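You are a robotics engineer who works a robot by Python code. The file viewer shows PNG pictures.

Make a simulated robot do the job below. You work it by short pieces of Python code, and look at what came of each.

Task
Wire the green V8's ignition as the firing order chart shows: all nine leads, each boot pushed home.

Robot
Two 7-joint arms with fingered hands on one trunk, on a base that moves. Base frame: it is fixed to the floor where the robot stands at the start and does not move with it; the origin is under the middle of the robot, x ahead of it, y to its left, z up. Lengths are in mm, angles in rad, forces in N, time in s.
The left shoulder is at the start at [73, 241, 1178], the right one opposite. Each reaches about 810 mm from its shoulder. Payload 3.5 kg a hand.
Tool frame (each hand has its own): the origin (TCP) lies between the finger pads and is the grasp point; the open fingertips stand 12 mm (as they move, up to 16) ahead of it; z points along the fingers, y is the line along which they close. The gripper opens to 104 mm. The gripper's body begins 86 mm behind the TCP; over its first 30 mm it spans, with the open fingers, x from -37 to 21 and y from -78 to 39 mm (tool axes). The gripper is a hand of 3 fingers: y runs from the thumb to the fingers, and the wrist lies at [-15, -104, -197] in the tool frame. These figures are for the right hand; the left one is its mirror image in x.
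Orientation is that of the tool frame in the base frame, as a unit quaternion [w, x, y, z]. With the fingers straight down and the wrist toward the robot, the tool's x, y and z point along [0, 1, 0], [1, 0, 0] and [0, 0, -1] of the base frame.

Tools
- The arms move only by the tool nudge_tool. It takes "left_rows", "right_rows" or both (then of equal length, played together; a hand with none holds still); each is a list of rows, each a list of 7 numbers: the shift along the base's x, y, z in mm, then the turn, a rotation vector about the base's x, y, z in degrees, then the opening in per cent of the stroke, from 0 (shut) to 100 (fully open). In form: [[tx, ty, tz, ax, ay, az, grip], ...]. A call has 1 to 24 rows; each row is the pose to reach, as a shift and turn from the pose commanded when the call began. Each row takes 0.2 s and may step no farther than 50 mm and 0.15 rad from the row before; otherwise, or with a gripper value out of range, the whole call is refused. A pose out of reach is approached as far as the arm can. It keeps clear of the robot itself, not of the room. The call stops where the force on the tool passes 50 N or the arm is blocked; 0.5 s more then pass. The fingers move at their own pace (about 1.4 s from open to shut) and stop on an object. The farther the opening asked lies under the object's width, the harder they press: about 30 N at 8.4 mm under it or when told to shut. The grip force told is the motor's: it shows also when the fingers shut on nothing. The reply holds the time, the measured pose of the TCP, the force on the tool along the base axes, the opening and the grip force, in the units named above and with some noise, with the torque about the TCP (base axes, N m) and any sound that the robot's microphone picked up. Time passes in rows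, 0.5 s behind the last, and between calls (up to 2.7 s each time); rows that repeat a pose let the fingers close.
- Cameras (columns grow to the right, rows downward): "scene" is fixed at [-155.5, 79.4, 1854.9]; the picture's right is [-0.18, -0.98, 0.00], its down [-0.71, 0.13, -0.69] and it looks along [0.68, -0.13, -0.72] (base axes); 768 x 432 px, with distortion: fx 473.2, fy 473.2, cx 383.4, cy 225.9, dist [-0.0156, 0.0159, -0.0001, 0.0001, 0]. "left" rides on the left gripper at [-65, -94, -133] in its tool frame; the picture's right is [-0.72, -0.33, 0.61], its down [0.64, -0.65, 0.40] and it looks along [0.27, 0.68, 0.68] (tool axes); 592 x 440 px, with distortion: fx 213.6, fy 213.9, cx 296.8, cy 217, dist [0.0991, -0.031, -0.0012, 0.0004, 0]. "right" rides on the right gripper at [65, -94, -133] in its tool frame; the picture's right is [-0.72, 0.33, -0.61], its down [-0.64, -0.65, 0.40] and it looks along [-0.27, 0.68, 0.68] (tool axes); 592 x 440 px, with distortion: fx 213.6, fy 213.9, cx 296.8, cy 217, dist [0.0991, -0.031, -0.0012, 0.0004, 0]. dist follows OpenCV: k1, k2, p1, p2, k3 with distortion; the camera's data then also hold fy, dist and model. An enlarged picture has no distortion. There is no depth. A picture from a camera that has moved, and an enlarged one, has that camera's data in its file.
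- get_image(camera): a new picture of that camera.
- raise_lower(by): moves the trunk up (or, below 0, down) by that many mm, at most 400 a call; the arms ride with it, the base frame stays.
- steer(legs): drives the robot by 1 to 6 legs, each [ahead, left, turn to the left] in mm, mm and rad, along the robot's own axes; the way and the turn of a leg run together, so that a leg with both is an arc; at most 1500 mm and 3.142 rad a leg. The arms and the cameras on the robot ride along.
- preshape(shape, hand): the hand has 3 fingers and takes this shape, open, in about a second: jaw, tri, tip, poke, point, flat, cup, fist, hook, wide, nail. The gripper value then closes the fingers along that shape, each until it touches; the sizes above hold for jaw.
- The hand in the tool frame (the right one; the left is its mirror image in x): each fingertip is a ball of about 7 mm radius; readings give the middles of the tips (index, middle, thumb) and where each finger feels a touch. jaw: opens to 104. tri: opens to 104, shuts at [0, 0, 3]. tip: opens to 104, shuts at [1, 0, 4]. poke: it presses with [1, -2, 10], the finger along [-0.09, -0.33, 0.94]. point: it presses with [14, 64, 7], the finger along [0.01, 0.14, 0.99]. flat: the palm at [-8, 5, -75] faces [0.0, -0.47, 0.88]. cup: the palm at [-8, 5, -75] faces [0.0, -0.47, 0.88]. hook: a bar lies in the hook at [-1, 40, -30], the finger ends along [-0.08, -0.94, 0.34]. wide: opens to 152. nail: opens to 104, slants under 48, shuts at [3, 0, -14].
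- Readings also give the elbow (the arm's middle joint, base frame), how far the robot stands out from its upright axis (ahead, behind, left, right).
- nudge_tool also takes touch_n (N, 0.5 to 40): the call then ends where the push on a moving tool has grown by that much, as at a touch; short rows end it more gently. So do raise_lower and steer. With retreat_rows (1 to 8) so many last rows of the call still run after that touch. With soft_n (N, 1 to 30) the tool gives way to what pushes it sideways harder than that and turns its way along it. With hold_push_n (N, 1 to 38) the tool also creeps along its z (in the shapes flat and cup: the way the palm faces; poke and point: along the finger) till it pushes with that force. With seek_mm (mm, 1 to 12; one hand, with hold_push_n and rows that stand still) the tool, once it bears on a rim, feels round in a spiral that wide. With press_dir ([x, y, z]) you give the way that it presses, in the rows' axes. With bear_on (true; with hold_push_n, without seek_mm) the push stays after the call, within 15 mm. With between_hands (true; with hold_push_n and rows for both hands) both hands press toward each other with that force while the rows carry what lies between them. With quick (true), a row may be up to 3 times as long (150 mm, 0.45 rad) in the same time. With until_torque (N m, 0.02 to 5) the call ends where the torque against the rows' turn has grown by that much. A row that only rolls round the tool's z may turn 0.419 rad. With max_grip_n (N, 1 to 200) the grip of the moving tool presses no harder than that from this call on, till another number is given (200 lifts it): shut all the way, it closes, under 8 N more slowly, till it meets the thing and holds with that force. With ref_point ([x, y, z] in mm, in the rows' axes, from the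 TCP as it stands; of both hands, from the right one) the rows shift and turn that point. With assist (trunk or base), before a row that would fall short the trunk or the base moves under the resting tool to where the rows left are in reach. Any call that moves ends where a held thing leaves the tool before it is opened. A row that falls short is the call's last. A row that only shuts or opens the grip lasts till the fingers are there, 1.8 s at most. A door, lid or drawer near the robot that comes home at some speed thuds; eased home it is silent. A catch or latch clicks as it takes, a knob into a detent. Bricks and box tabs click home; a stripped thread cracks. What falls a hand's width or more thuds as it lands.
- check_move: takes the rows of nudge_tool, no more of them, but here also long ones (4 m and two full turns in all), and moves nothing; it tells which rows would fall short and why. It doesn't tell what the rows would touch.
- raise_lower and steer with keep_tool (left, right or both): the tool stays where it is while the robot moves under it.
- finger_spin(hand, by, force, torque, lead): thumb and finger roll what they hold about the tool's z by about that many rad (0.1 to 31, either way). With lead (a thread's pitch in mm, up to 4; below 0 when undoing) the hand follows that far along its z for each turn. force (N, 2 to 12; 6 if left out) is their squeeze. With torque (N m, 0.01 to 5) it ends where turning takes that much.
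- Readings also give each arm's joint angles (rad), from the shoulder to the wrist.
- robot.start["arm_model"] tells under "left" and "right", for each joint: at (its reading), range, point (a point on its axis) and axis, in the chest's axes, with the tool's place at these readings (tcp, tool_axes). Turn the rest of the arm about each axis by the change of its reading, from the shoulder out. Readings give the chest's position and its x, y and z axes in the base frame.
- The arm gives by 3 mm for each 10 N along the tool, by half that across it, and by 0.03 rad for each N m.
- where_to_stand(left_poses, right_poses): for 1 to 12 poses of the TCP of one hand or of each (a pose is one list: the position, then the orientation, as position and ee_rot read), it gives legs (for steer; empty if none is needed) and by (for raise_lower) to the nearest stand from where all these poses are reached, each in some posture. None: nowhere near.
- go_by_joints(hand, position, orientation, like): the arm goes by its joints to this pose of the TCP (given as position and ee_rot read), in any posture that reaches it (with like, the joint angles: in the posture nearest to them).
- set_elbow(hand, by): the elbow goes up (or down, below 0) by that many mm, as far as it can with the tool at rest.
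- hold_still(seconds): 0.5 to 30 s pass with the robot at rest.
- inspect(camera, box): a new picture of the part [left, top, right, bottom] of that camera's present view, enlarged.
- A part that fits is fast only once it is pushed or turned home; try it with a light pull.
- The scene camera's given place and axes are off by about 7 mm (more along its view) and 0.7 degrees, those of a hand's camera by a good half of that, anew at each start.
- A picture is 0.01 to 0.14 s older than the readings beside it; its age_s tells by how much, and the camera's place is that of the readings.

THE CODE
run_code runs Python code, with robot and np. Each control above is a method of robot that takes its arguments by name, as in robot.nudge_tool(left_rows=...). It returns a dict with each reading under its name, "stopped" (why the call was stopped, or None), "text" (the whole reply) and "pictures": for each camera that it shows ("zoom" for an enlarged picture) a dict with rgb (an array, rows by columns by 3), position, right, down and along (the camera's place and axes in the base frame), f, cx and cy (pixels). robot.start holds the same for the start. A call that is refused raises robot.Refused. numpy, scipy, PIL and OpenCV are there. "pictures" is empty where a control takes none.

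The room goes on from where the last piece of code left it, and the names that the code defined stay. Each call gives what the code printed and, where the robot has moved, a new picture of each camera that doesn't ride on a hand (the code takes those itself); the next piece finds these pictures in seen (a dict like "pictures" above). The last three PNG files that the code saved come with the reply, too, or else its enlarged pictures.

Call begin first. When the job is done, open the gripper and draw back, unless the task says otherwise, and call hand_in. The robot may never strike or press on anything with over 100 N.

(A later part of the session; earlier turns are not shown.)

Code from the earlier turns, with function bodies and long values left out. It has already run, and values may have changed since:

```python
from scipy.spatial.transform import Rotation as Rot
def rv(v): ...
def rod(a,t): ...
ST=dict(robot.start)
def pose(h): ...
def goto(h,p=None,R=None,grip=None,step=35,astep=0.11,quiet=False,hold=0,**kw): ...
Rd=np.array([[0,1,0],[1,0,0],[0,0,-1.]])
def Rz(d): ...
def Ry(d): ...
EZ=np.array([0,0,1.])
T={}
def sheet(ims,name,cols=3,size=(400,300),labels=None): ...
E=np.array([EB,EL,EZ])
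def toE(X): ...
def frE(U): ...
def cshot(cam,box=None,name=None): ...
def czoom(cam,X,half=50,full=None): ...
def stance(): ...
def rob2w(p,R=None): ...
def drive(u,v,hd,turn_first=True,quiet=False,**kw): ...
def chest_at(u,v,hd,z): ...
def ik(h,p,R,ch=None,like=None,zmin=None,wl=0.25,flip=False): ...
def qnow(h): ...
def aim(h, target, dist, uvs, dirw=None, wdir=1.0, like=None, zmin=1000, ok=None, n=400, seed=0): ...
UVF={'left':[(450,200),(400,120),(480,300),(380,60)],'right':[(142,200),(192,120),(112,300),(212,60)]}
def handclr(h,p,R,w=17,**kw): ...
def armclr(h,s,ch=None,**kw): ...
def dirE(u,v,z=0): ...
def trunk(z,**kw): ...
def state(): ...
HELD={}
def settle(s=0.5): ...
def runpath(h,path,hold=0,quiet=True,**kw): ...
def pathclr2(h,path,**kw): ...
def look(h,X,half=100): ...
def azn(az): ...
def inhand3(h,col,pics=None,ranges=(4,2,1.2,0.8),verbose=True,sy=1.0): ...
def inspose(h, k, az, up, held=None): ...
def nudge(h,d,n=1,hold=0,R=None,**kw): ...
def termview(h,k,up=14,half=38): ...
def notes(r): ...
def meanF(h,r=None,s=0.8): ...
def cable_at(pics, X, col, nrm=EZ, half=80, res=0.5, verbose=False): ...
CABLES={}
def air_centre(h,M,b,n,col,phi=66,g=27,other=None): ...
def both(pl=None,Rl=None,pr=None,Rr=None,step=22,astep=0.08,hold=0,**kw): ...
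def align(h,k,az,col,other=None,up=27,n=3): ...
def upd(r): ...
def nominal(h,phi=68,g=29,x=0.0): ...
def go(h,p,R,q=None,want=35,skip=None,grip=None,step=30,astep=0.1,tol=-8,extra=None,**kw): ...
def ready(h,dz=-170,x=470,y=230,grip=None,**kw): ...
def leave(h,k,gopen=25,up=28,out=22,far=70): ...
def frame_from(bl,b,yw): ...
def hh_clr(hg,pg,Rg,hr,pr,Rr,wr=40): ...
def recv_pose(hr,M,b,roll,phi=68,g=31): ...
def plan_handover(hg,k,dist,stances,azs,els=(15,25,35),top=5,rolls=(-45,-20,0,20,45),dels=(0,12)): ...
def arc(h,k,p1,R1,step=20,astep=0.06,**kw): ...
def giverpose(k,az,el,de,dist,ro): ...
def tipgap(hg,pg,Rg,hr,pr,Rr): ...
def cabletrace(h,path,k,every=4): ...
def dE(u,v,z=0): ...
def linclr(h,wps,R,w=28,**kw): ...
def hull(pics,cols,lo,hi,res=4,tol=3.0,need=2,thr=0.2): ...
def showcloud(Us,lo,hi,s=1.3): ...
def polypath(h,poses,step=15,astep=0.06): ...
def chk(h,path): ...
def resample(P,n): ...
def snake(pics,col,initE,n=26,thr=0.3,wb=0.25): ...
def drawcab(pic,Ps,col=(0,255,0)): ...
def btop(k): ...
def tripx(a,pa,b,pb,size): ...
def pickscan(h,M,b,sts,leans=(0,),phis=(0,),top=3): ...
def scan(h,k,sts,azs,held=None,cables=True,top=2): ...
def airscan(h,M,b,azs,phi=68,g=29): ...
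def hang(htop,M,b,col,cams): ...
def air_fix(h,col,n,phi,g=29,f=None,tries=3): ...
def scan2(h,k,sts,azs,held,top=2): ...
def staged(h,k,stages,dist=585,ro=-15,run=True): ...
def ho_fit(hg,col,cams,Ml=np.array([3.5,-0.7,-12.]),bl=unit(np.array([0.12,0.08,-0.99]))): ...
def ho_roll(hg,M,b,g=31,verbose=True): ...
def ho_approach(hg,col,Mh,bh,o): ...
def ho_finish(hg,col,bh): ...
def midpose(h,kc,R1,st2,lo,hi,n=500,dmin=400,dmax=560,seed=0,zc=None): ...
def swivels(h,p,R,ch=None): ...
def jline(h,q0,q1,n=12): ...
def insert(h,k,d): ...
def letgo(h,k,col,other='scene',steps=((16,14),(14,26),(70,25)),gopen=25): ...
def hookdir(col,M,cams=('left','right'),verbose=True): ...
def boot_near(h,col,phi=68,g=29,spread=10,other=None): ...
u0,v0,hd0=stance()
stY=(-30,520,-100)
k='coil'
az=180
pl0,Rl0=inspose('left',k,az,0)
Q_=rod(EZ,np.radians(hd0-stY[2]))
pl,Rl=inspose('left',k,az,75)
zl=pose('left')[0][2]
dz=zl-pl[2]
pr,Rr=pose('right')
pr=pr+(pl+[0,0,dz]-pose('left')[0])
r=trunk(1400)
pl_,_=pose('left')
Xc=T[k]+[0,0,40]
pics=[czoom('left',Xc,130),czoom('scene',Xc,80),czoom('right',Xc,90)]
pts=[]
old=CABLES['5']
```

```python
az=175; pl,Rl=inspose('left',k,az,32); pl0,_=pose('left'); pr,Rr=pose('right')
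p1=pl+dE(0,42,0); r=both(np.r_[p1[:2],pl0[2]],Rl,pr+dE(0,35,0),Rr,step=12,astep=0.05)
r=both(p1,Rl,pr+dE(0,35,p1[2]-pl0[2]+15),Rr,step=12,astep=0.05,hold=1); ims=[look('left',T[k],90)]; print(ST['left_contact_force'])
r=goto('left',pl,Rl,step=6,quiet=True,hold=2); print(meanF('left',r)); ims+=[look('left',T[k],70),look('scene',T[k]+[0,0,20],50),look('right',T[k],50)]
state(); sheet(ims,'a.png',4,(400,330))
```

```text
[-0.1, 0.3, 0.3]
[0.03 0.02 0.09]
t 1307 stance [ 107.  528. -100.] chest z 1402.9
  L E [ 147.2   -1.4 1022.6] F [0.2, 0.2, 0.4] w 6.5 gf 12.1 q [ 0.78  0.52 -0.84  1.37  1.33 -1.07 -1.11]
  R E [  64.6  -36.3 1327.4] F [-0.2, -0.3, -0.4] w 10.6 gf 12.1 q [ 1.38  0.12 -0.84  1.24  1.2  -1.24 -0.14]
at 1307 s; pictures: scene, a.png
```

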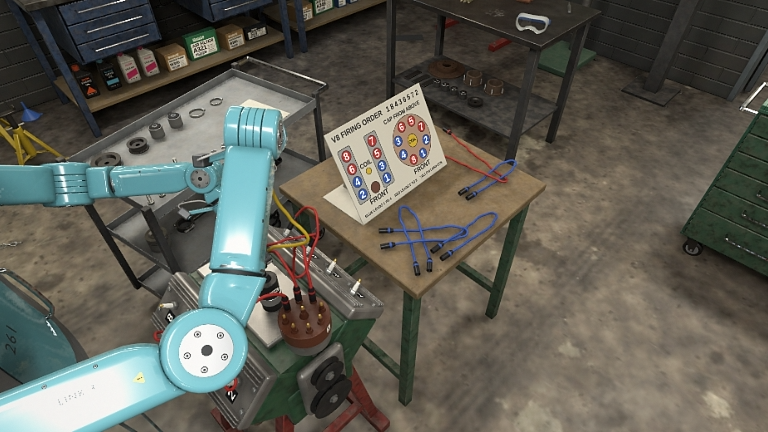

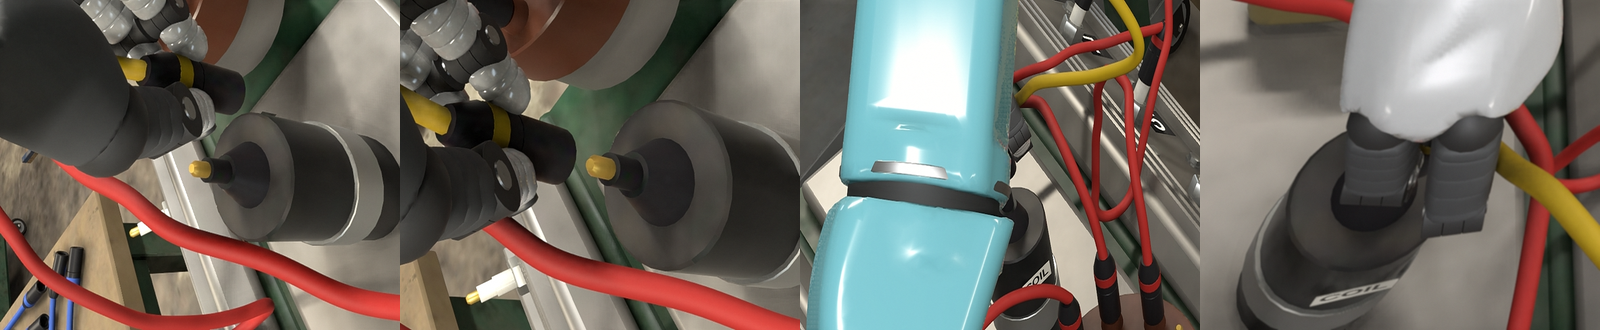

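```python
pr,Rr=pose('right'); r=goto('right',frE([5,-20,1310]),rod(EZ,np.radians(-10))@Rr,step=12,quiet=True)
r=upd(robot.set_elbow(hand='right',by=-150)); print(qnow('right').round(2))
f,d,ok=align('left',k,az,'yellow',None); print(ok); state()
sheet(f['ims']+[np.array(termview('left',k)),look('scene',T[k]+[0,0,20],50),look('right',T[k],50)],'a.png',4,(400,400))
```

```text
[ 1.08  0.   -0.37  1.5   0.74 -1.58 -0.17]
  register ['coil'] [ 0.05  0.2  -0.18]
  left mouth [-6.5 -1.2 27.8] axis [-0.184 -0.064  0.981] held at s=25.0 c [-1.9  0.4  3.3] edges 39 40 moved 0.9 mm 2.5 deg
  lateral [-0.8 -2.5  0. ] up 33.5 tilt 2.5
  register ['coil'] [ 0.04 -0.46  0.38]
  left mouth [-6.5 -1.  27.9] axis [-0.186 -0.065  0.98 ] held at s=24.9 c [-1.8  0.6  3.5] edges 39 41 moved 0.2 mm 0.1 deg
  lateral [ 0.6 -1.3  0. ] up 27.6 tilt 0.2
  register [] [0. 0. 0.]
  left mouth [-6.3 -0.8 28.3] axis [-0.187 -0.066  0.98 ] held at s=25.9 c [-1.5  0.9  2.9] edges 39 41 moved 0.5 mm 0.1 deg
  lateral [-0.6  0.4  0. ] up 26.3 tilt 0.3
True
t 1312 stance [ 107.  528. -100.] chest z 1400.2
  L E [ 150.6   -1.6 1016. ] F [-0.1, 1.2, -0.1] w 6.5 gf 12.0 q [ 0.77  0.52 -0.83  1.34  1.36 -1.08 -1.13]
  R E [   4.4  -20.1 1308.9] F [0.6, 0.7, -1.1] w 12.8 gf 11.9 q [ 1.08  0.01 -0.37  1.51  0.74 -1.58 -0.16]
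at 1312 s; pictures: scene, a.png
```

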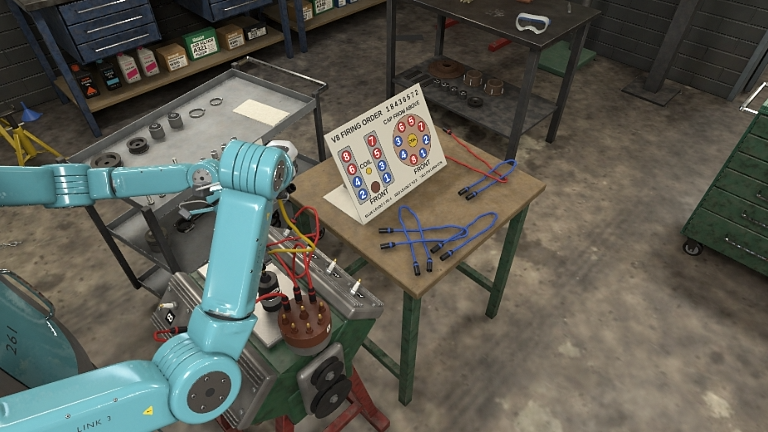

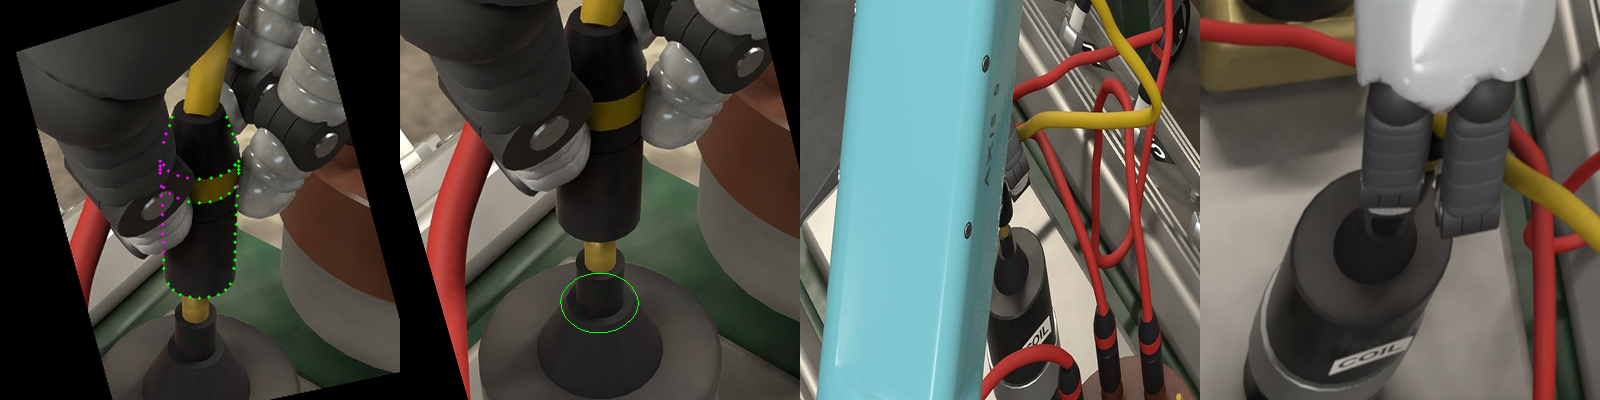

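```python
snap,up,F0=insert('left',k,d)
```

```text
up 14.5 lat [-0.1  0.4  0. ] Fax 0.5 Flat [-0.3 -0.   0. ] w 6.5  []
  up 11.6 lat [-0.   1.6  0. ] Fax 2.3 Flat [-0.6 -0.4  0. ] w 6.6  []
  up 9.8 lat [0.1 0.8 0. ] Fax 5.9 Flat [0.1 0.5 0. ] w 6.8  []
  up 7.4 lat [-0.3  0.9  0. ] Fax 7.7 Flat [0.3 0.4 0. ] w 7.1  []
  grip 6.3 19.2 [[-6.8, 7.1, 3.9], [7.5, 7.1, 2.5], [-0.3, -4.5, 3.2]]
  up 4.7 lat [-0.   0.8  0. ] Fax 13.6 Flat [1.2 2.9 0. ] w 6.3  []
  up 2.9 lat [ 0.6 -0.4  0. ] Fax 17.2 Flat [1.7 4.3 0. ] w 6.3  []
  up 1.8 lat [ 0.6 -0.1  0. ] Fax 20.2 Flat [2.5 2.9 0. ] w 6.4  []
  HEARD snap
  up -1.9 lat [1.7 1.2 0. ] Fax 19.3 Flat [2.2 3.2 0. ] w 6.4  [('heard', 'snap')]
   [[-9.0, 7.0, 3.6], [7.3, 6.4, 1.8], [1.1, -3.3, 2.0]] 19.3
snap True
t 1324 stance [ 107.  528. -100.] chest z 1399.2
  L E [153.4   0.1 988.3] F [0.6, -2.0, 2.2] w 6.2 gf 19.5 q [ 0.74  0.5  -0.82  1.27  1.37 -1.04 -1.2 ]
  R E [   3.8  -19.3 1310.3] F [0.2, 0.6, -0.8] w 12.2 gf 12.3 q [ 1.08  0.01 -0.37  1.51  0.74 -1.58 -0.16]
at 1324 s; pictures: scene, a.png
```

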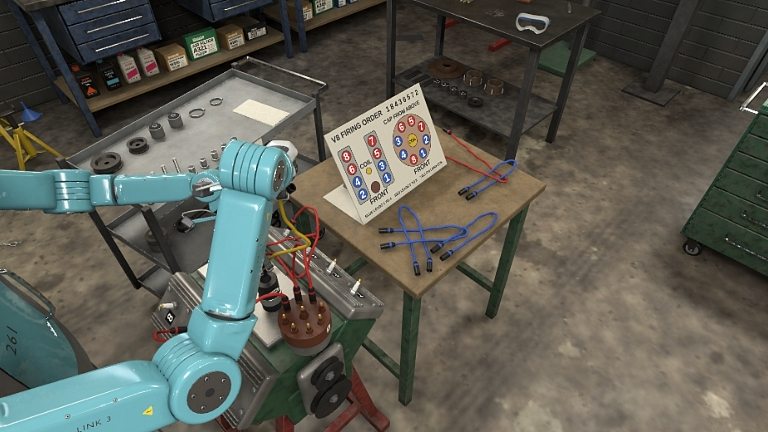

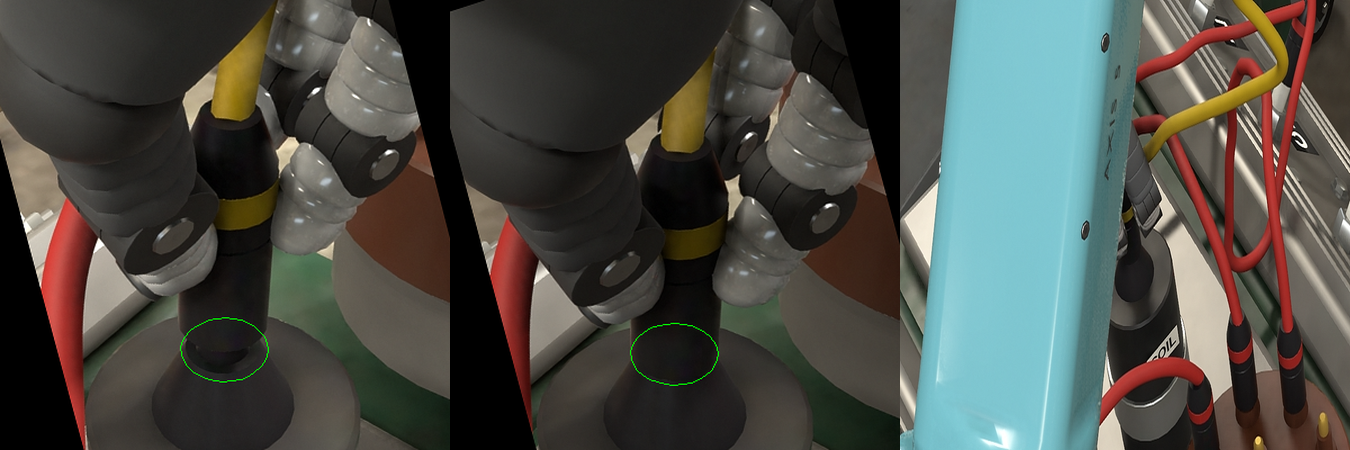

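```python
f=letgo('left',k,'yellow',None,steps=((12,16),(15,35),(50,70))); ims=list(f['ims'])
f2=ho_fit('right','yellow',('right',),Ml=HELD['right'][0],bl=HELD['right'][1]); state()
sheet(ims+f2['ims']+[cshot('right')['rgb'],cshot('left')['rgb']],'a.png',4,(400,380))
```

```text
standing: up 2.3 tilt [ 0.4 -0.8  0. ] edges 54 54
  way out [[32.0, 92.0], [45.0, 105.0], [72.0, 134.0]]
  [] [-1.6, -0.4, -0.1]   [] [-0.1, 0.2, 0.6]   [] [1.2, 0.6, 0.7] 
  held [-11.8   1.   -7.4] [-0.73  0.08 -0.68] E [  -6.2  -26.5 1316.8] [-0.62 -0.41  0.67] edges 47 47
t 1330 stance [ 107.  528. -100.] chest z 1399.4
  L E [ 198.2  112.5 1065.2] F [1.2, 0.6, 0.7] w 26.5 gf 0.0 q [ 0.53  0.87 -0.74  2.    1.32 -1.07 -0.79]
  R E [   4.   -19.4 1310.2] F [0.7, 0.8, -0.5] w 11.3 gf 12.0 q [ 1.08  0.01 -0.37  1.51  0.74 -1.58 -0.16]
at 1330 s; pictures: scene, a.png
```

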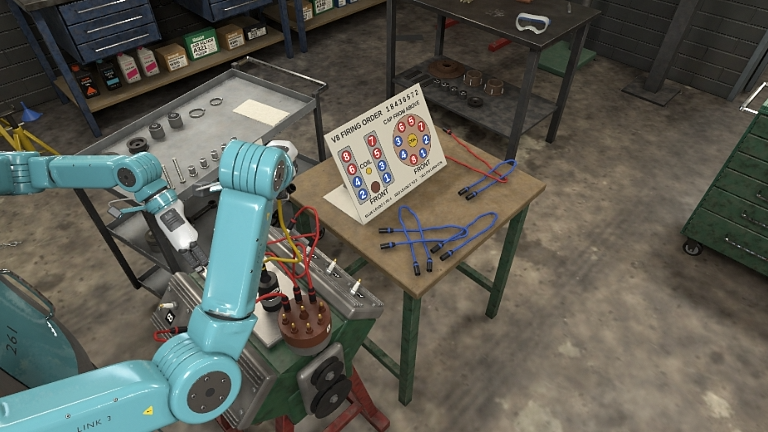

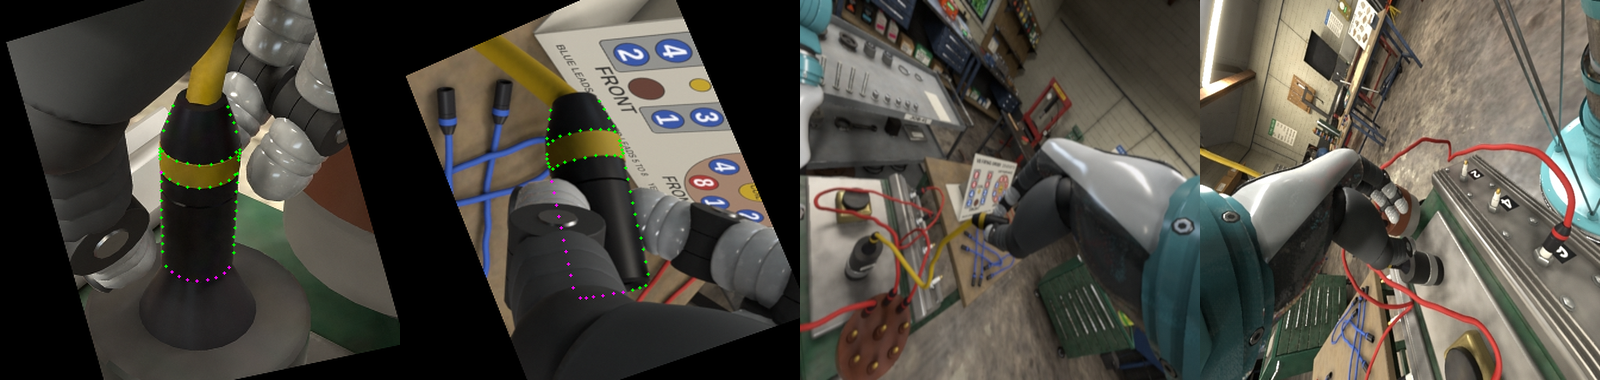

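```python
def giverpose(k,az,el,de,dist,ro,hg='right',held=None):
    Ml,bl=HELD[hg] if held is None else held
    dv=azn(az)*np.cos(np.radians(el))+EZ*np.sin(np.radians(el)); M=T[k]+[0,0,30]+dv*dist
    b=azn(az)*np.cos(np.radians(el+de))+EZ*np.sin(np.radians(el+de)); Rg=frame_from(bl,b,rod(b,np.radians(ro))@EZ)
    return M-Rg@Ml,Rg
def ho_search(hg,k,dist,sts,azr,elr=(20,55),n=400,top=4,seed=0):
    hr='left' if hg=='right' else 'right'; rng=np.random.default_rng(seed); out=[]; Ml,bl=HELD[hg]; chs=[chest_at(*st) for st in sts]
    for i in range(n):
        az,el,de,ro=rng.uniform(*azr),rng.uniform(*elr),rng.uniform(-15,15),rng.uniform(-70,70); j=rng.integers(len(sts)); ch=chs[j]
        pg,Rg=giverpose(k,az,el,de,dist,ro,hg); s=ik(hg,pg,Rg,ch,zmin=1080,like=QG,wl=0.04)
        if not s or s['score']<0.2 or s['q'][5]>-0.3: continue
        M,b=pg+Rg@Ml,Rg@bl; cg=min(min(handclr(hg,pg,Rg)),armclr(hg,s,ch))
        if cg<35: continue
        for rr in (-60,-40,-20,0,20,40,60):
            pr,Rr,nn=recv_pose(hr,M,b,rr); s1=ik(hr,pr,Rr,ch,zmin=1080,like=QR,wl=0.04)
            if not s1 or s1['score']<0.15 or s1['q'][5]>-0.3: continue
            c=min(hh_clr(hg,pg,Rg,hr,pr,Rr,17),hh_clr(hg,pg,Rg,hr,pr,Rr,46))
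            if c<2: continue
            cr=min(min(handclr(hr,pr,Rr)),armclr(hr,s1,ch))
            if cr>25: out.append((min(s['score'],s1['score'])+min(c,6)/40+min(cr,60)/600-abs(rr)/600,round(az),round(el),round(de),round(ro),sts[j],rr,round(c,1),round(cr),s['q'].round(1),s1['q'].round(1),toE(M).round()))
    out.sort(key=lambda t:-t[0])
    for o in out[:top]: print(round(o[0],2),*o[1:])
    return out
u0,v0,hd0=stance()
o1=ho_search('right','coil',335,[(round(u0),round(v0),round(hd0),1400)],(140,215),n=300)
o2=ho_search('right','coil',335,[(-50,520,-100,1400),(-150,520,-85,1400),(-220,520,-85,1400),(-100,520,-100,1340)],(140,215),n=600)
```

```text
0.63 171 49 -15 -19 (107, 528, -100, 1400) 0 5.3 115 [ 0.5  0.6 -0.6  2.   0.6 -0.4  0. ] [ 0.4  0.2 -0.6  1.6  1.7 -0.3  0.5] [ -67.   34. 1260.]
0.63 171 49 -15 -19 (107, 528, -100, 1400) -20 9.2 125 [ 0.5  0.6 -0.6  2.   0.6 -0.4  0. ] [ 0.7  0.3 -0.8  1.5  1.8 -0.4  0.9] [ -67.   34. 1260.]
0.61 167 40 1 -20 (107, 528, -100, 1400) -20 9.3 68 [ 0.3  0.7 -0.5  2.1  0.5 -0.4  0. ] [ 0.5  0.1 -0.6  1.3  2.  -0.6  0.4] [-100.   57. 1223.]
0.61 184 44 -11 -26 (107, 528, -100, 1400) -20 8.1 110 [ 0.7  0.7 -0.8  1.7  1.7 -0.3 -0.8] [ 0.6  0.1 -0.6  1.4  1.2 -0.4  1.1] [ -89.  -18. 1241.]
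0.64 177 49 -4 -13 (-50, 520, -100, 1400) 0 6.5 78 [ 0.6  0.2 -0.7  1.9  0.5 -0.6 -0.3] [ 0.2  0.2 -0.1  1.7  2.  -0.6  0.2] [ -70.   11. 1259.]
0.64 176 51 -8 -1 (-100, 520, -100, 1340) 0 9.1 97 [ 0.7  0.1 -0.8  1.9  0.6 -0.5 -0.4] [ 0.2  0.5 -0.1  1.9  2.  -0.5  0.5] [ -60.   16. 1268.]
0.63 173 55 5 15 (-150, 520, -85, 1400) 0 6.2 59 [ 0.8  0.3 -0.9  1.9  0.6 -0.5 -0.5] [ 0.4  0.1 -0.2  1.3  2.4 -0.9  0.1] [ -41.   22. 1281.]
0.62 189 39 -2 -21 (-150, 520, -85, 1400) -20 9.2 73 [ 0.6  0.3 -0.7  1.7  0.7 -0.3 -0.3] [ 0.5  0.2 -0.4  1.2  1.9 -0.7  0.5] [-108.  -43. 1216.]
at 1330 s; pictures: none, as the robot has not moved
```

```python
pt,Rt=pose('right'); CABLES['up']=np.array([T['coil']+[0,0,30],frE([80,-70,1130]),pt+Rt@(HELD['right'][0]-HELD['right'][1]*45)])
r=ready('left',dz=-90,x=430,y=340,grip=46); CABLES.pop('up')
stH=(-50,520,-100); print(ik('left',*inspose('left','cc',230,0,nominal('left',72)),chest_at(*stH,1400)))
pg,Rg=giverpose('coil',177,49,-4,335,-13); print(np.degrees(Rot.from_matrix(Rg@Rt.T).magnitude()))
r=arc('right','coil',pg,Rg,step=12,astep=0.05); r=drive(*stH,turn_first=False,keep_tool='right')
f=ho_fit('right','yellow',('right','left'),Ml=HELD['right'][0],bl=HELD['right'][1]); Mh,bh=f['M'],f['b']; o=ho_roll('right',Mh,bh); state()
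sheet(f['ims']+[cshot('left')['rgb'],cshot('right')['rgb']],'a.png',4,(400,380))
```

```text
{'q': array([ 0.767,  0.537, -1.178,  1.666,  0.307, -1.115,  0.511]), 'score': np.float64(0.44264703361217916), 'marg': np.float64(0.8916425836275697), 'clr': np.float64(132.24486189750394), 'elbow': array([ 584.378,  488.297, 1208.764]), 'wrist': array([ 450.708,  243.534, 1184.652])}
44.4831507472573
stance [-55.04  521.874 -99.806] stop None t 1340.4 [('right_touch', [[0.1, 8.5, 4.6], None, [-0.2, -6.9, 2.6]])]
  held [-12.6   2.2  -6.3] [-0.73  0.09 -0.68] E [ -69.6   11.6 1259.1] [-0.69  0.03  0.72] edges 81 85
  roll -10 clr 8.8 score 0.41 [ 0.2  0.2 -0.2  1.7  2.  -0.7  0.4]
  roll 0 clr 7.4 score 0.40 [ 0.2  0.1 -0.1  1.7  1.9 -0.7  0.2]
  roll -20 clr 6.8 score 0.41 [ 0.3  0.3 -0.2  1.6  2.  -0.7  0.6]
t 1340 stance [ -55.  522. -100.] chest z 1400.3
  L E [ 210.2   40.7 1309.4] F [0.0, -0.5, -0.2] w 45.9 gf 0.1 q [ 0.5   1.6  -0.23  2.14  1.58 -0.87  0.19]
  R E [ -59.9   14.6 1249.7] F [-0.3, 0.0, 0.5] w 10.7 gf 11.7 q [ 0.44  0.03 -0.54  1.92  0.62 -0.71 -0.63]
at 1342 s; pictures: scene, a.png
```

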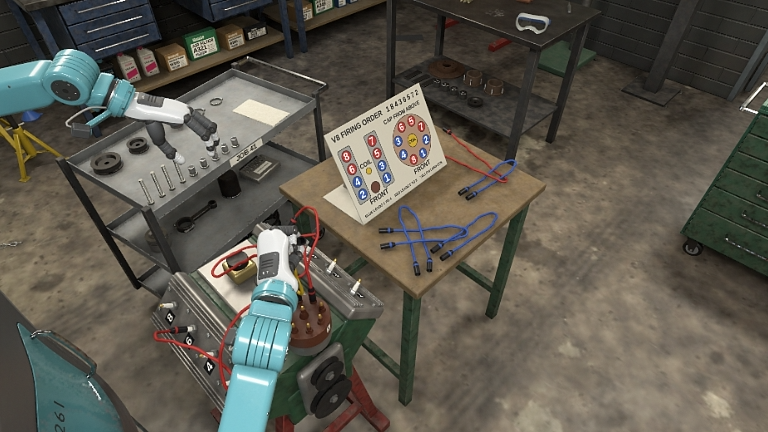

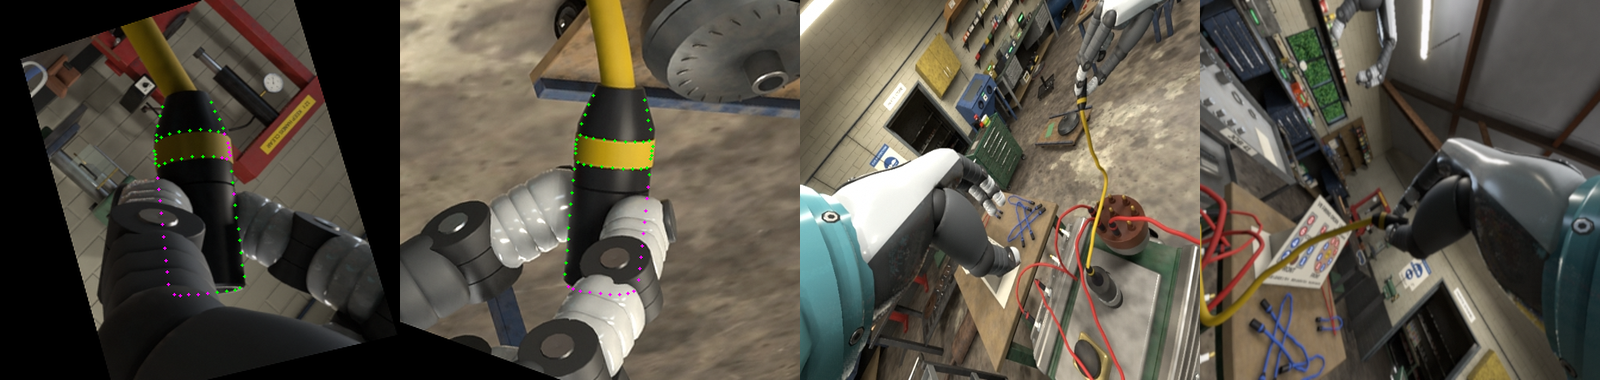

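```python
CABLES['up']=snake([cshot('left'),cshot('right')],'yellow',[btop('coil'),[120,-5,1040],[30,-20,1120],toE(Mh-bh*45)],n=13)
f=ho_approach('right','yellow',Mh,bh,o); print(f['ok']); state()
sheet(f['ims'],'a.png',2,(450,450))
```

```text
cable length 356 [[150, 0, 1005], [61, -3, 1014], [-11, 6, 1046], [-19, 9, 1128], [-38, 10, 1227]]
[]
boot at E [ -70.5   11.1 1258.6] axis E [-0.722  0.046  0.691] edges 60 71
  centring error [-0.6  0.3 -0.6] axis [-0.383  0.006  0.924] edges 79 85
True
t 1350 stance [ -55.  522. -100.] chest z 1400.9
  L E [ -45.3   10.3 1235.6] F [0.1, 0.0, -0.7] w 45.9 gf 0.1 q [ 0.26  0.41 -0.33  1.67  2.19 -0.51  0.29]
  R E [ -60.5   14.4 1249.7] F [0.1, -0.5, -1.4] w 9.8 gf 12.4 q [ 0.44  0.03 -0.54  1.92  0.62 -0.71 -0.63]
at 1350 s; pictures: scene, a.png
```

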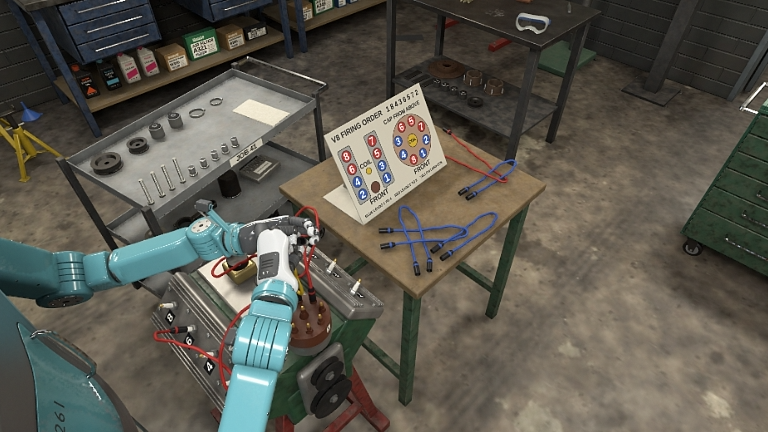

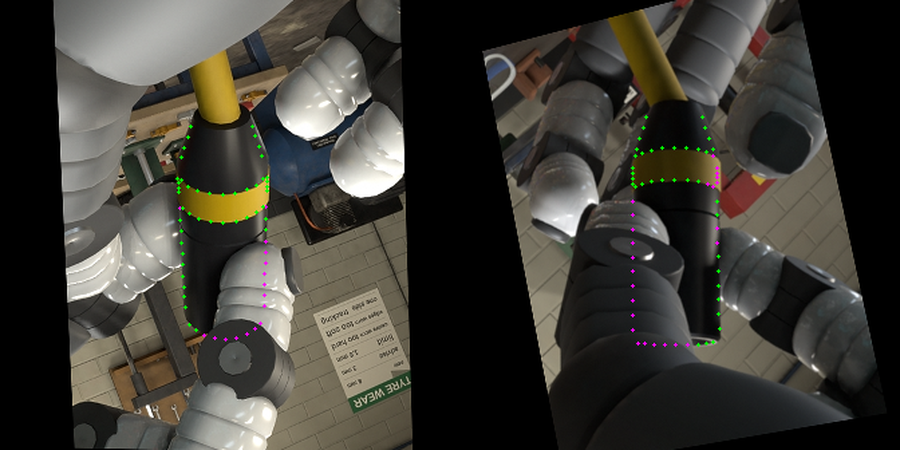

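```python
bh=f['b']; f,ok=ho_finish('right','yellow',bh); print(ok)
if ok:
    pr_,Rr_=pose('right'); r=goto('right',pr_+dE(-150,20,20),Rr_,step=30,quiet=True)
state(); k='cc'
print([(a,np.round(handclr('left',*inspose('left',k,a,0),21,skip=k)).tolist()) for a in (215,225,235,245,255)])
sheet(f['ims'],'a.png',2,(450,450))
```

```text
5N 6.3 [[-6.9, 5.2, 6.1], [5.5, 5.6, 3.1], [0.6, -8.3, 2.9]] []
  12N 3.8 8.1 [[-7.2, 6.0, 5.9], [5.4, 5.9, 3.1], [-0.8, -8.6, 2.8]] []
  left mouth [-12.4  -1.9  29.9] axis [-0.337 -0.019  0.941] held at s=28.6 c [-2.8 -1.3  2.9] edges 34 34 moved 2.7 mm 3.2 deg
  NOT HELD WELL
False
t 1354 stance [ -55.  522. -100.] chest z 1400.9
  L E [ -44.9   10.  1235.5] F [0.4, 0.0, -0.6] w 3.8 gf 8.1 q [ 0.26  0.42 -0.33  1.67  2.19 -0.51  0.29]
  R E [ -59.6   15.2 1249.4] F [-0.3, 0.6, -0.5] w 9.9 gf 11.8 q [ 0.44  0.03 -0.54  1.92  0.62 -0.71 -0.63]
[(215, [6.0, 40.0]), (225, [10.0, 40.0]), (235, [9.0, 43.0]), (245, [7.0, 48.0]), (255, [5.0, 50.0])]
at 1354 s; pictures: scene, a.png
```

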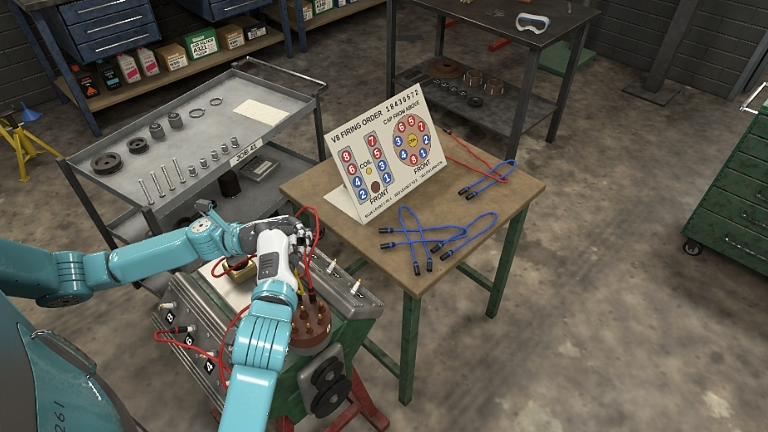

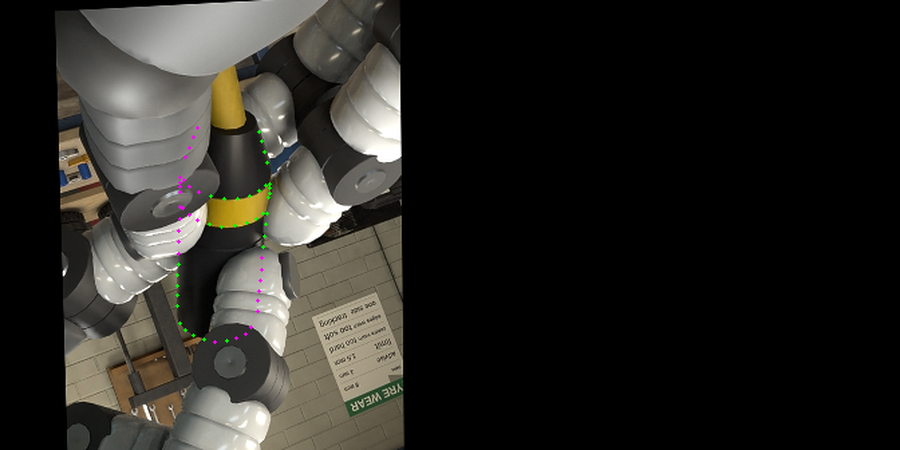

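```python
print(ST['left_fingertips'])
r=goto('left',grip=35,quiet=True); nudge('left',bh*2.5,hold=2)
f=air_centre('left',Mh,bh,o[4],'yellow',68,28.5,other='right'); bh=f['b']
f,ok=ho_finish('right','yellow',bh); print(ok,ST['left_fingertips'])
if ok:
    pr_,Rr_=pose('right'); r=goto('right',pr_+dE(-150,20,20),Rr_,step=30,quiet=True)
state(); sheet(f['ims'],'a.png',2,(450,450))
```

```text
[[-8.9, 9.7, 5.0], [7.9, 10.2, 3.4], [0.1, -12.8, 3.6]]
  centring error [-1.  -0.6 -1.6] axis [-0.355  0.012  0.935] edges 69 79
  centring error [ 0.4  0.2 -0.4] axis [-0.372  0.009  0.928] edges 79 81
  5N 10.5 [[-5.1, 7.3, 5.4], [5.4, 8.8, 2.4], [1.2, -7.1, 2.2]] []
  12N 9.4 10.3 [[-4.3, 7.7, 5.1], [5.6, 8.5, 3.4], [1.2, -7.0, 2.7]] []
  left mouth [-10.6   0.   29. ] axis [-0.376 -0.018  0.927] held at s=28.0 c [-0.1  0.5  3.1] edges 29 32 moved 0.6 mm 1.5 deg
[]
  left mouth [-9.3  0.5 29.6] axis [-0.349 -0.015  0.937] held at s=27.8 c [0.4 0.9 3.5] edges 75 83 moved 1.5 mm 1.7 deg
True [[-9.2, 10.5, 3.7], [9.0, 12.1, 3.6], [0.0, -11.7, 3.7]]
t 1366 stance [ -55.  522. -100.] chest z 1402.2
  L E [ -46.1   10.4 1237.5] F [-0.4, 0.6, 0.4] w 8.6 gf 12.5 q [ 0.26  0.42 -0.34  1.67  2.19 -0.5   0.3 ]
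  R E [-249.7   36.3 1308. ] F [-0.2, -0.5, 0.8] w 28.2 gf 0.0 q [ 0.55  0.68 -0.37  2.05  1.3  -0.61 -0.65]
at 1366 s; pictures: scene, a.png
```

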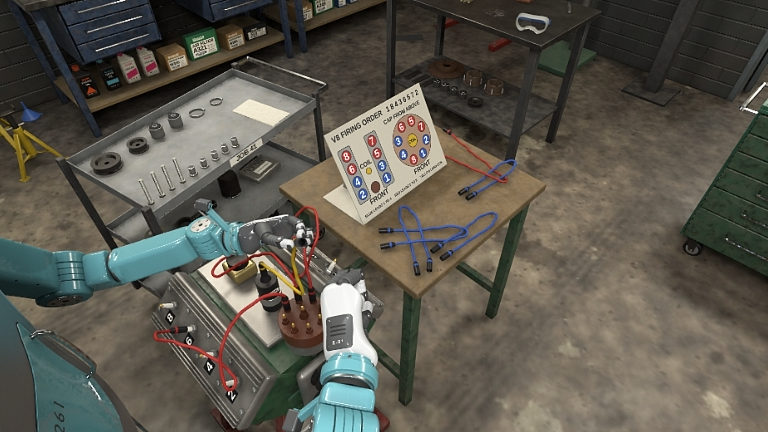

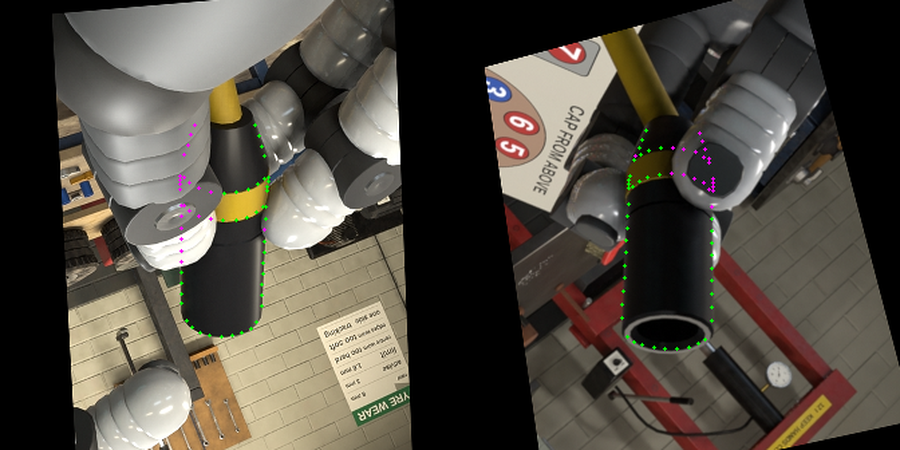

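```python
az=230; p1,R1=inspose('left',k,az,70); pm=frE([-105,15,1135])
def away(h2,poses,mn=70): return lambda p,R: min(handclr(h2,p,R,30))>50 and all(hh_clr('left' if h2=='right' else 'right',a,B,h2,p,R,30)>mn for a,B in poses)
s=aim('right',T['cc']+[0,0,30],400,UVF['right'],dirw=dirE(0.85,0.15,-0.4),like=qnow('right'),ok=away('right',[(pm,R1),(p1,R1),pose('left')])); print(toE(s[1]).round(),s[3]['q'].round(1),s[0])
r=go('right',s[1],s[2],q=s[3]['q'])
pt,Rt=pose('left'); w=Rot.from_matrix(R1@Rt.T).as_rotvec(); print(np.degrees(E@w))
path=polypath('left',[(frE([-90,15,1190]),rv(w*0.5)@Rt),(pm,R1)],step=10,astep=0.05); t=chk('left',path); print(t[:100],pathclr2('left',path)); cabletrace('left',path,'coil',8)
sheet([cshot('right')['rgb']],'a.png',1,(592,440))
```

```text
[-283.   23.  983.] [ 0.8  0.6 -1.2  0.9  2.1 -0.8  0.5] -0.15993691907276986
[ -60.074 -119.925  -21.895]
every row is in reach
left fingertips at the last pose, as now bent (base frame): [[383.0, 80.0, 112 (np.float64(94.70835893628865), np.float64(191.5754264784866))
   0 [ -48.   11. 1236.] d 303 dir [ 0.5  -0.   -0.87] clr [147.  95.]
   8 [ -62.   12. 1220.] d 301 dir [ 0.73 -0.12 -0.67] clr [167. 122.]
   16 [ -77.   14. 1204.] d 301 dir [ 0.88 -0.23 -0.41] clr [182. 153.]
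   24 [ -91.   15. 1188.] d 301 dir [ 0.93 -0.34 -0.11] clr [182. 181.]
   32 [ -96.   15. 1169.] d 295 dir [ 0.88 -0.44  0.2 ] clr [174. 199.]
   40 [-101.   15. 1151.] d 289 dir [ 0.72 -0.5   0.47] clr [164. 210.]
   47 [-105.   15. 1135.] d 286 dir [ 0.52 -0.54  0.66] clr [158. 214.]
at 1372 s; pictures: scene, a.png
```

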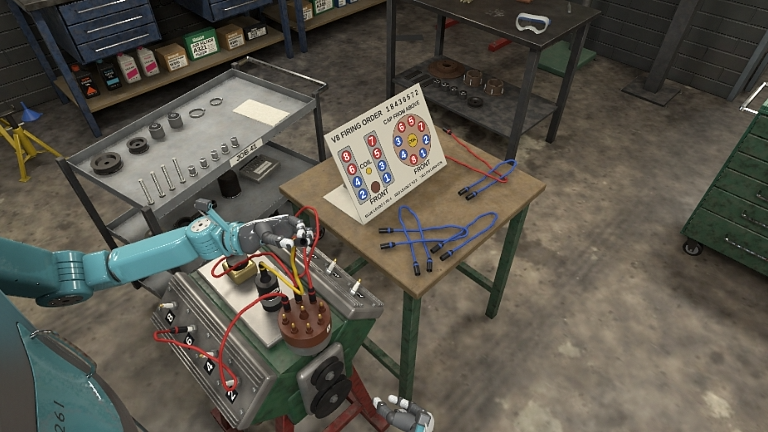

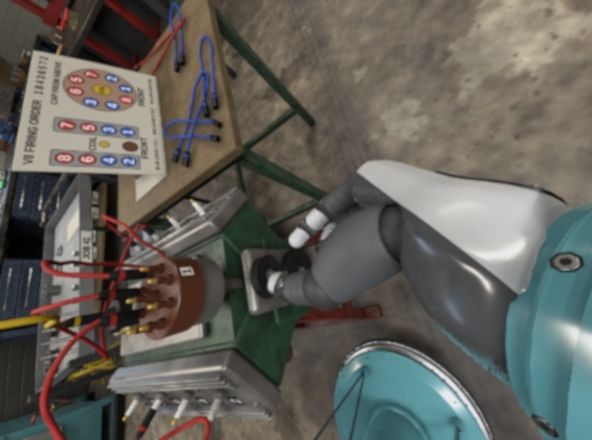

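```python
pm=frE([-85,15,1130]); path=polypath('left',[(frE([-72,15,1185]),rv(w*0.5)@Rt),(pm,R1)],step=10,astep=0.05)
r=runpath('left',path,hold=1); print(notes(r)); f=inhand3('left','yellow',ranges=(6,4,3,2,1.2,0.8)); state()
sheet(f['ims']+[look('right',frE([30,0,1060]),110),look('scene',frE([30,0,1060]),90)],'a.png',3,(520,400))
```

```text
[]
  left mouth [-6.6  1.7 29.8] axis [-0.274  0.039  0.961] held at s=27.6 c [0.9 0.6 3.3] edges 37 38 moved 2.9 mm 5.5 deg
t 1383 stance [ -55.  522. -100.] chest z 1401.5
  L E [ -84.3   16.7 1129. ] F [-0.2, 0.5, 0.2] w 9.2 gf 12.0 q [ 1.22  0.38 -1.4   1.8   0.54 -1.45  0.73]
  R E [-281.5   21.6  982.7] F [0.1, 0.1, 0.7] w 28.2 gf 0.0 q [ 0.63  0.4  -0.55  0.88  1.57 -1.    0.59]
at 1383 s; pictures: scene, a.png
```

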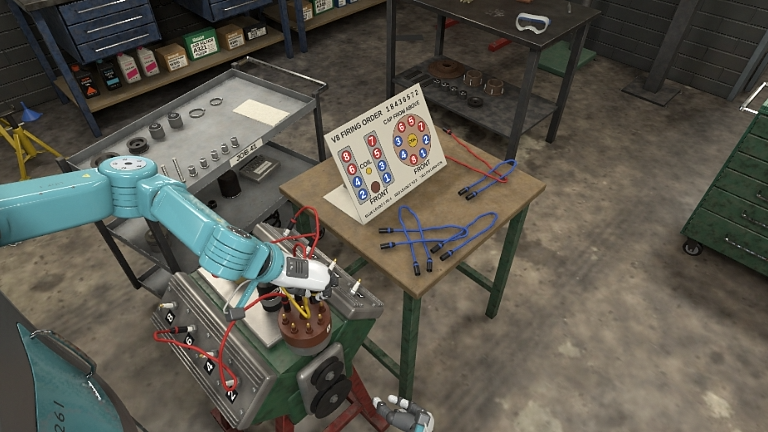

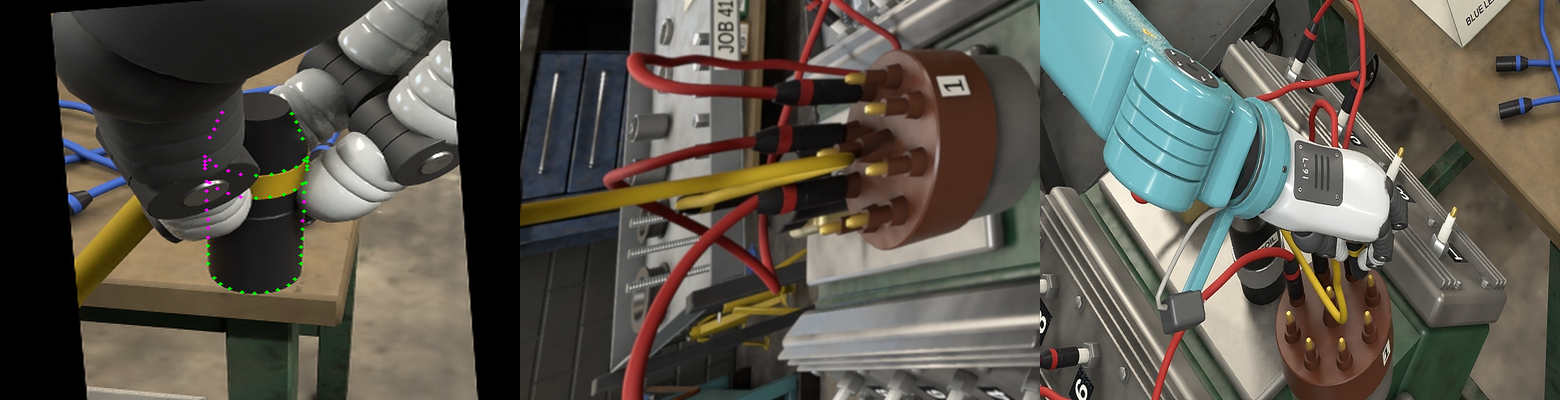

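```python
pt,Rt=pose('left')
W=[frE([-50,5,1215]),frE([-5,-70,1235]),frE([30,-150,1190])]
path=polypath('left',[(w_,Rt) for w_ in W],step=12); t=chk('left',path); print(t[:100],pathclr2('left',path)); cabletrace('left',path,'coil',6)
if t.startswith('every'):
    r=runpath('left',path,hold=2); settle(1); ims=[look('right',frE([80,-50,1060]),110),look('scene',frE([80,-50,1060]),90)]
    r=goto('left',frE([25,-125,1120]),Rt,step=10,quiet=True,hold=2); ims+=[look('right',frE([80,-50,1060]),110),look('scene',frE([80,-50,1060]),90)]
    sheet(ims,'a.png',2,(600,450))
```

```text
every row is in reach
left fingertips at the last pose, as now bent (base frame): [[588.0, 17.0, 118 (np.float64(141.4146508590335), np.float64(212.75952335614835))
   0 [ -80.   15. 1140.] d 266 dir [ 0.48 -0.52  0.71] clr [141. 208.]
   6 [ -54.    6. 1204.] d 284 dir [ 0.28 -0.45  0.85] clr [178. 261.]
   12 [ -22.  -42. 1228.] d 283 dir [ 0.07 -0.51  0.86] clr [193. 275.]
   18 [   7.  -97. 1220.] d 275 dir [-0.11 -0.61  0.78] clr [181. 262.]
   24 [  30. -150. 1190.] d 265 dir [-0.26 -0.73  0.63] clr [162. 234.]
at 1392 s; pictures: scene, a.png
```

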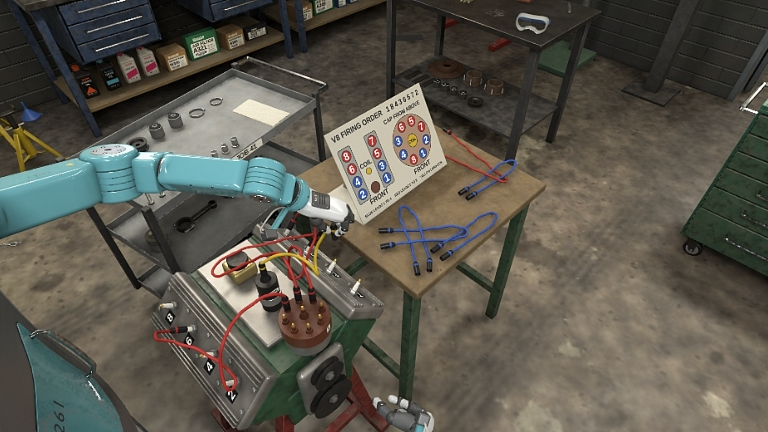

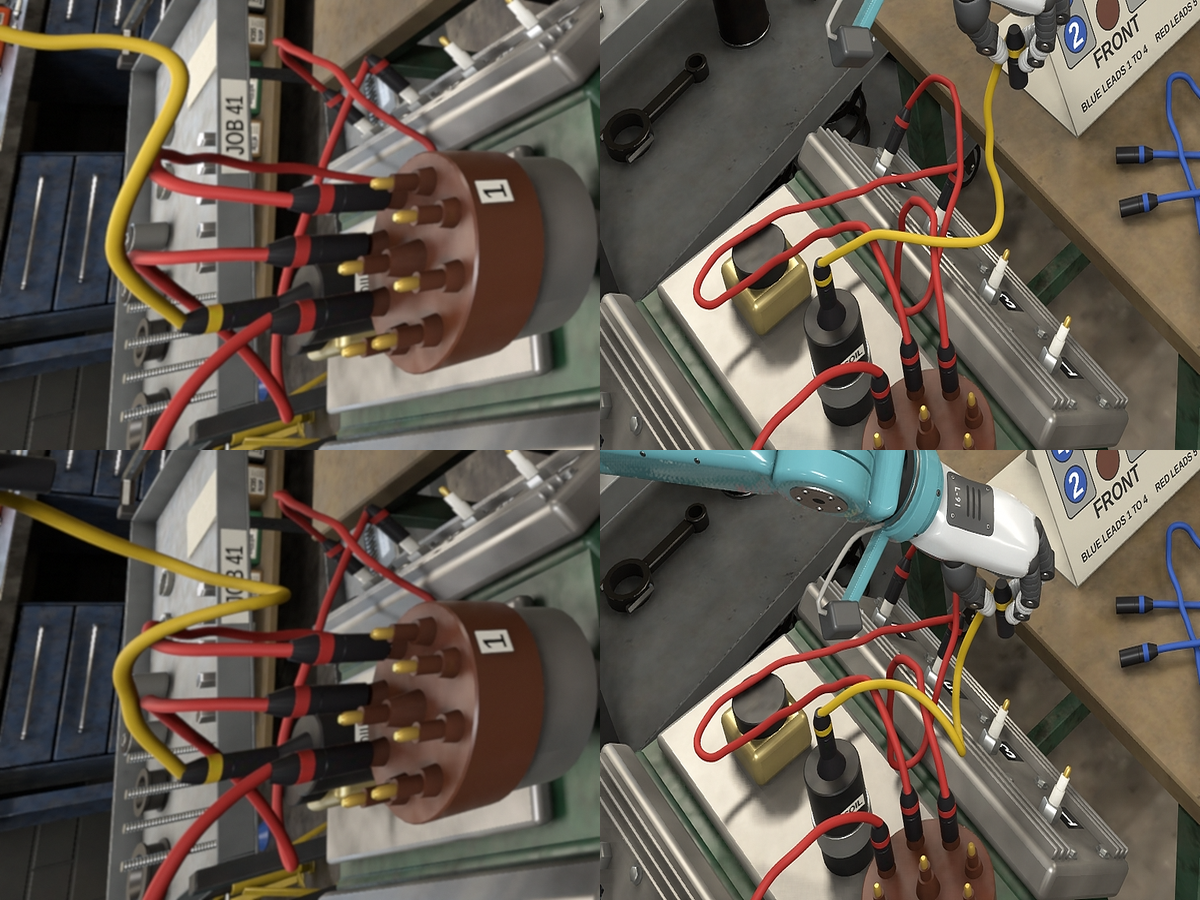

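```python
p1,R1=inspose('left',k,az,72); print(toE(p1))
W=[(frE([60,-70,1140]),Rt),(frE([50,-5,1120]),R1),(p1+dE(8,0,15),R1),(p1,R1)]
path=polypath('left',W,step=9); t=chk('left',path); print(t[:100],pathclr2('left',path))
r=runpath('left',path,hold=2); settle(1); ims=[look('right',frE([40,-30,1030]),90),look('scene',frE([40,-30,1030]),70),look('left',T[k],90)]; state()
sheet(ims,'a.png',3,(520,400))
```

```text
[  -1.044    1.525 1062.898]
every row is in reach
left fingertips at the last pose, as now bent (base frame): [[477.0, 126.0, 10 (np.float64(37.38642111556161), np.float64(244.56623061034077))
t 1399 stance [ -55.  522. -100.] chest z 1400.9
  L E [   1.3    1.2 1063.9] F [0.8, -0.2, -0.5] w 6.2 gf 9.3 q [ 1.04  0.62 -1.32  1.81  0.55 -1.23  0.6 ]
  R E [-281.6   21.6  982.6] F [-0.3, -0.3, 0.2] w 28.2 gf 0.1 q [ 0.63  0.41 -0.55  0.88  1.57 -1.    0.6 ]
at 1399 s; pictures: scene, a.png
```

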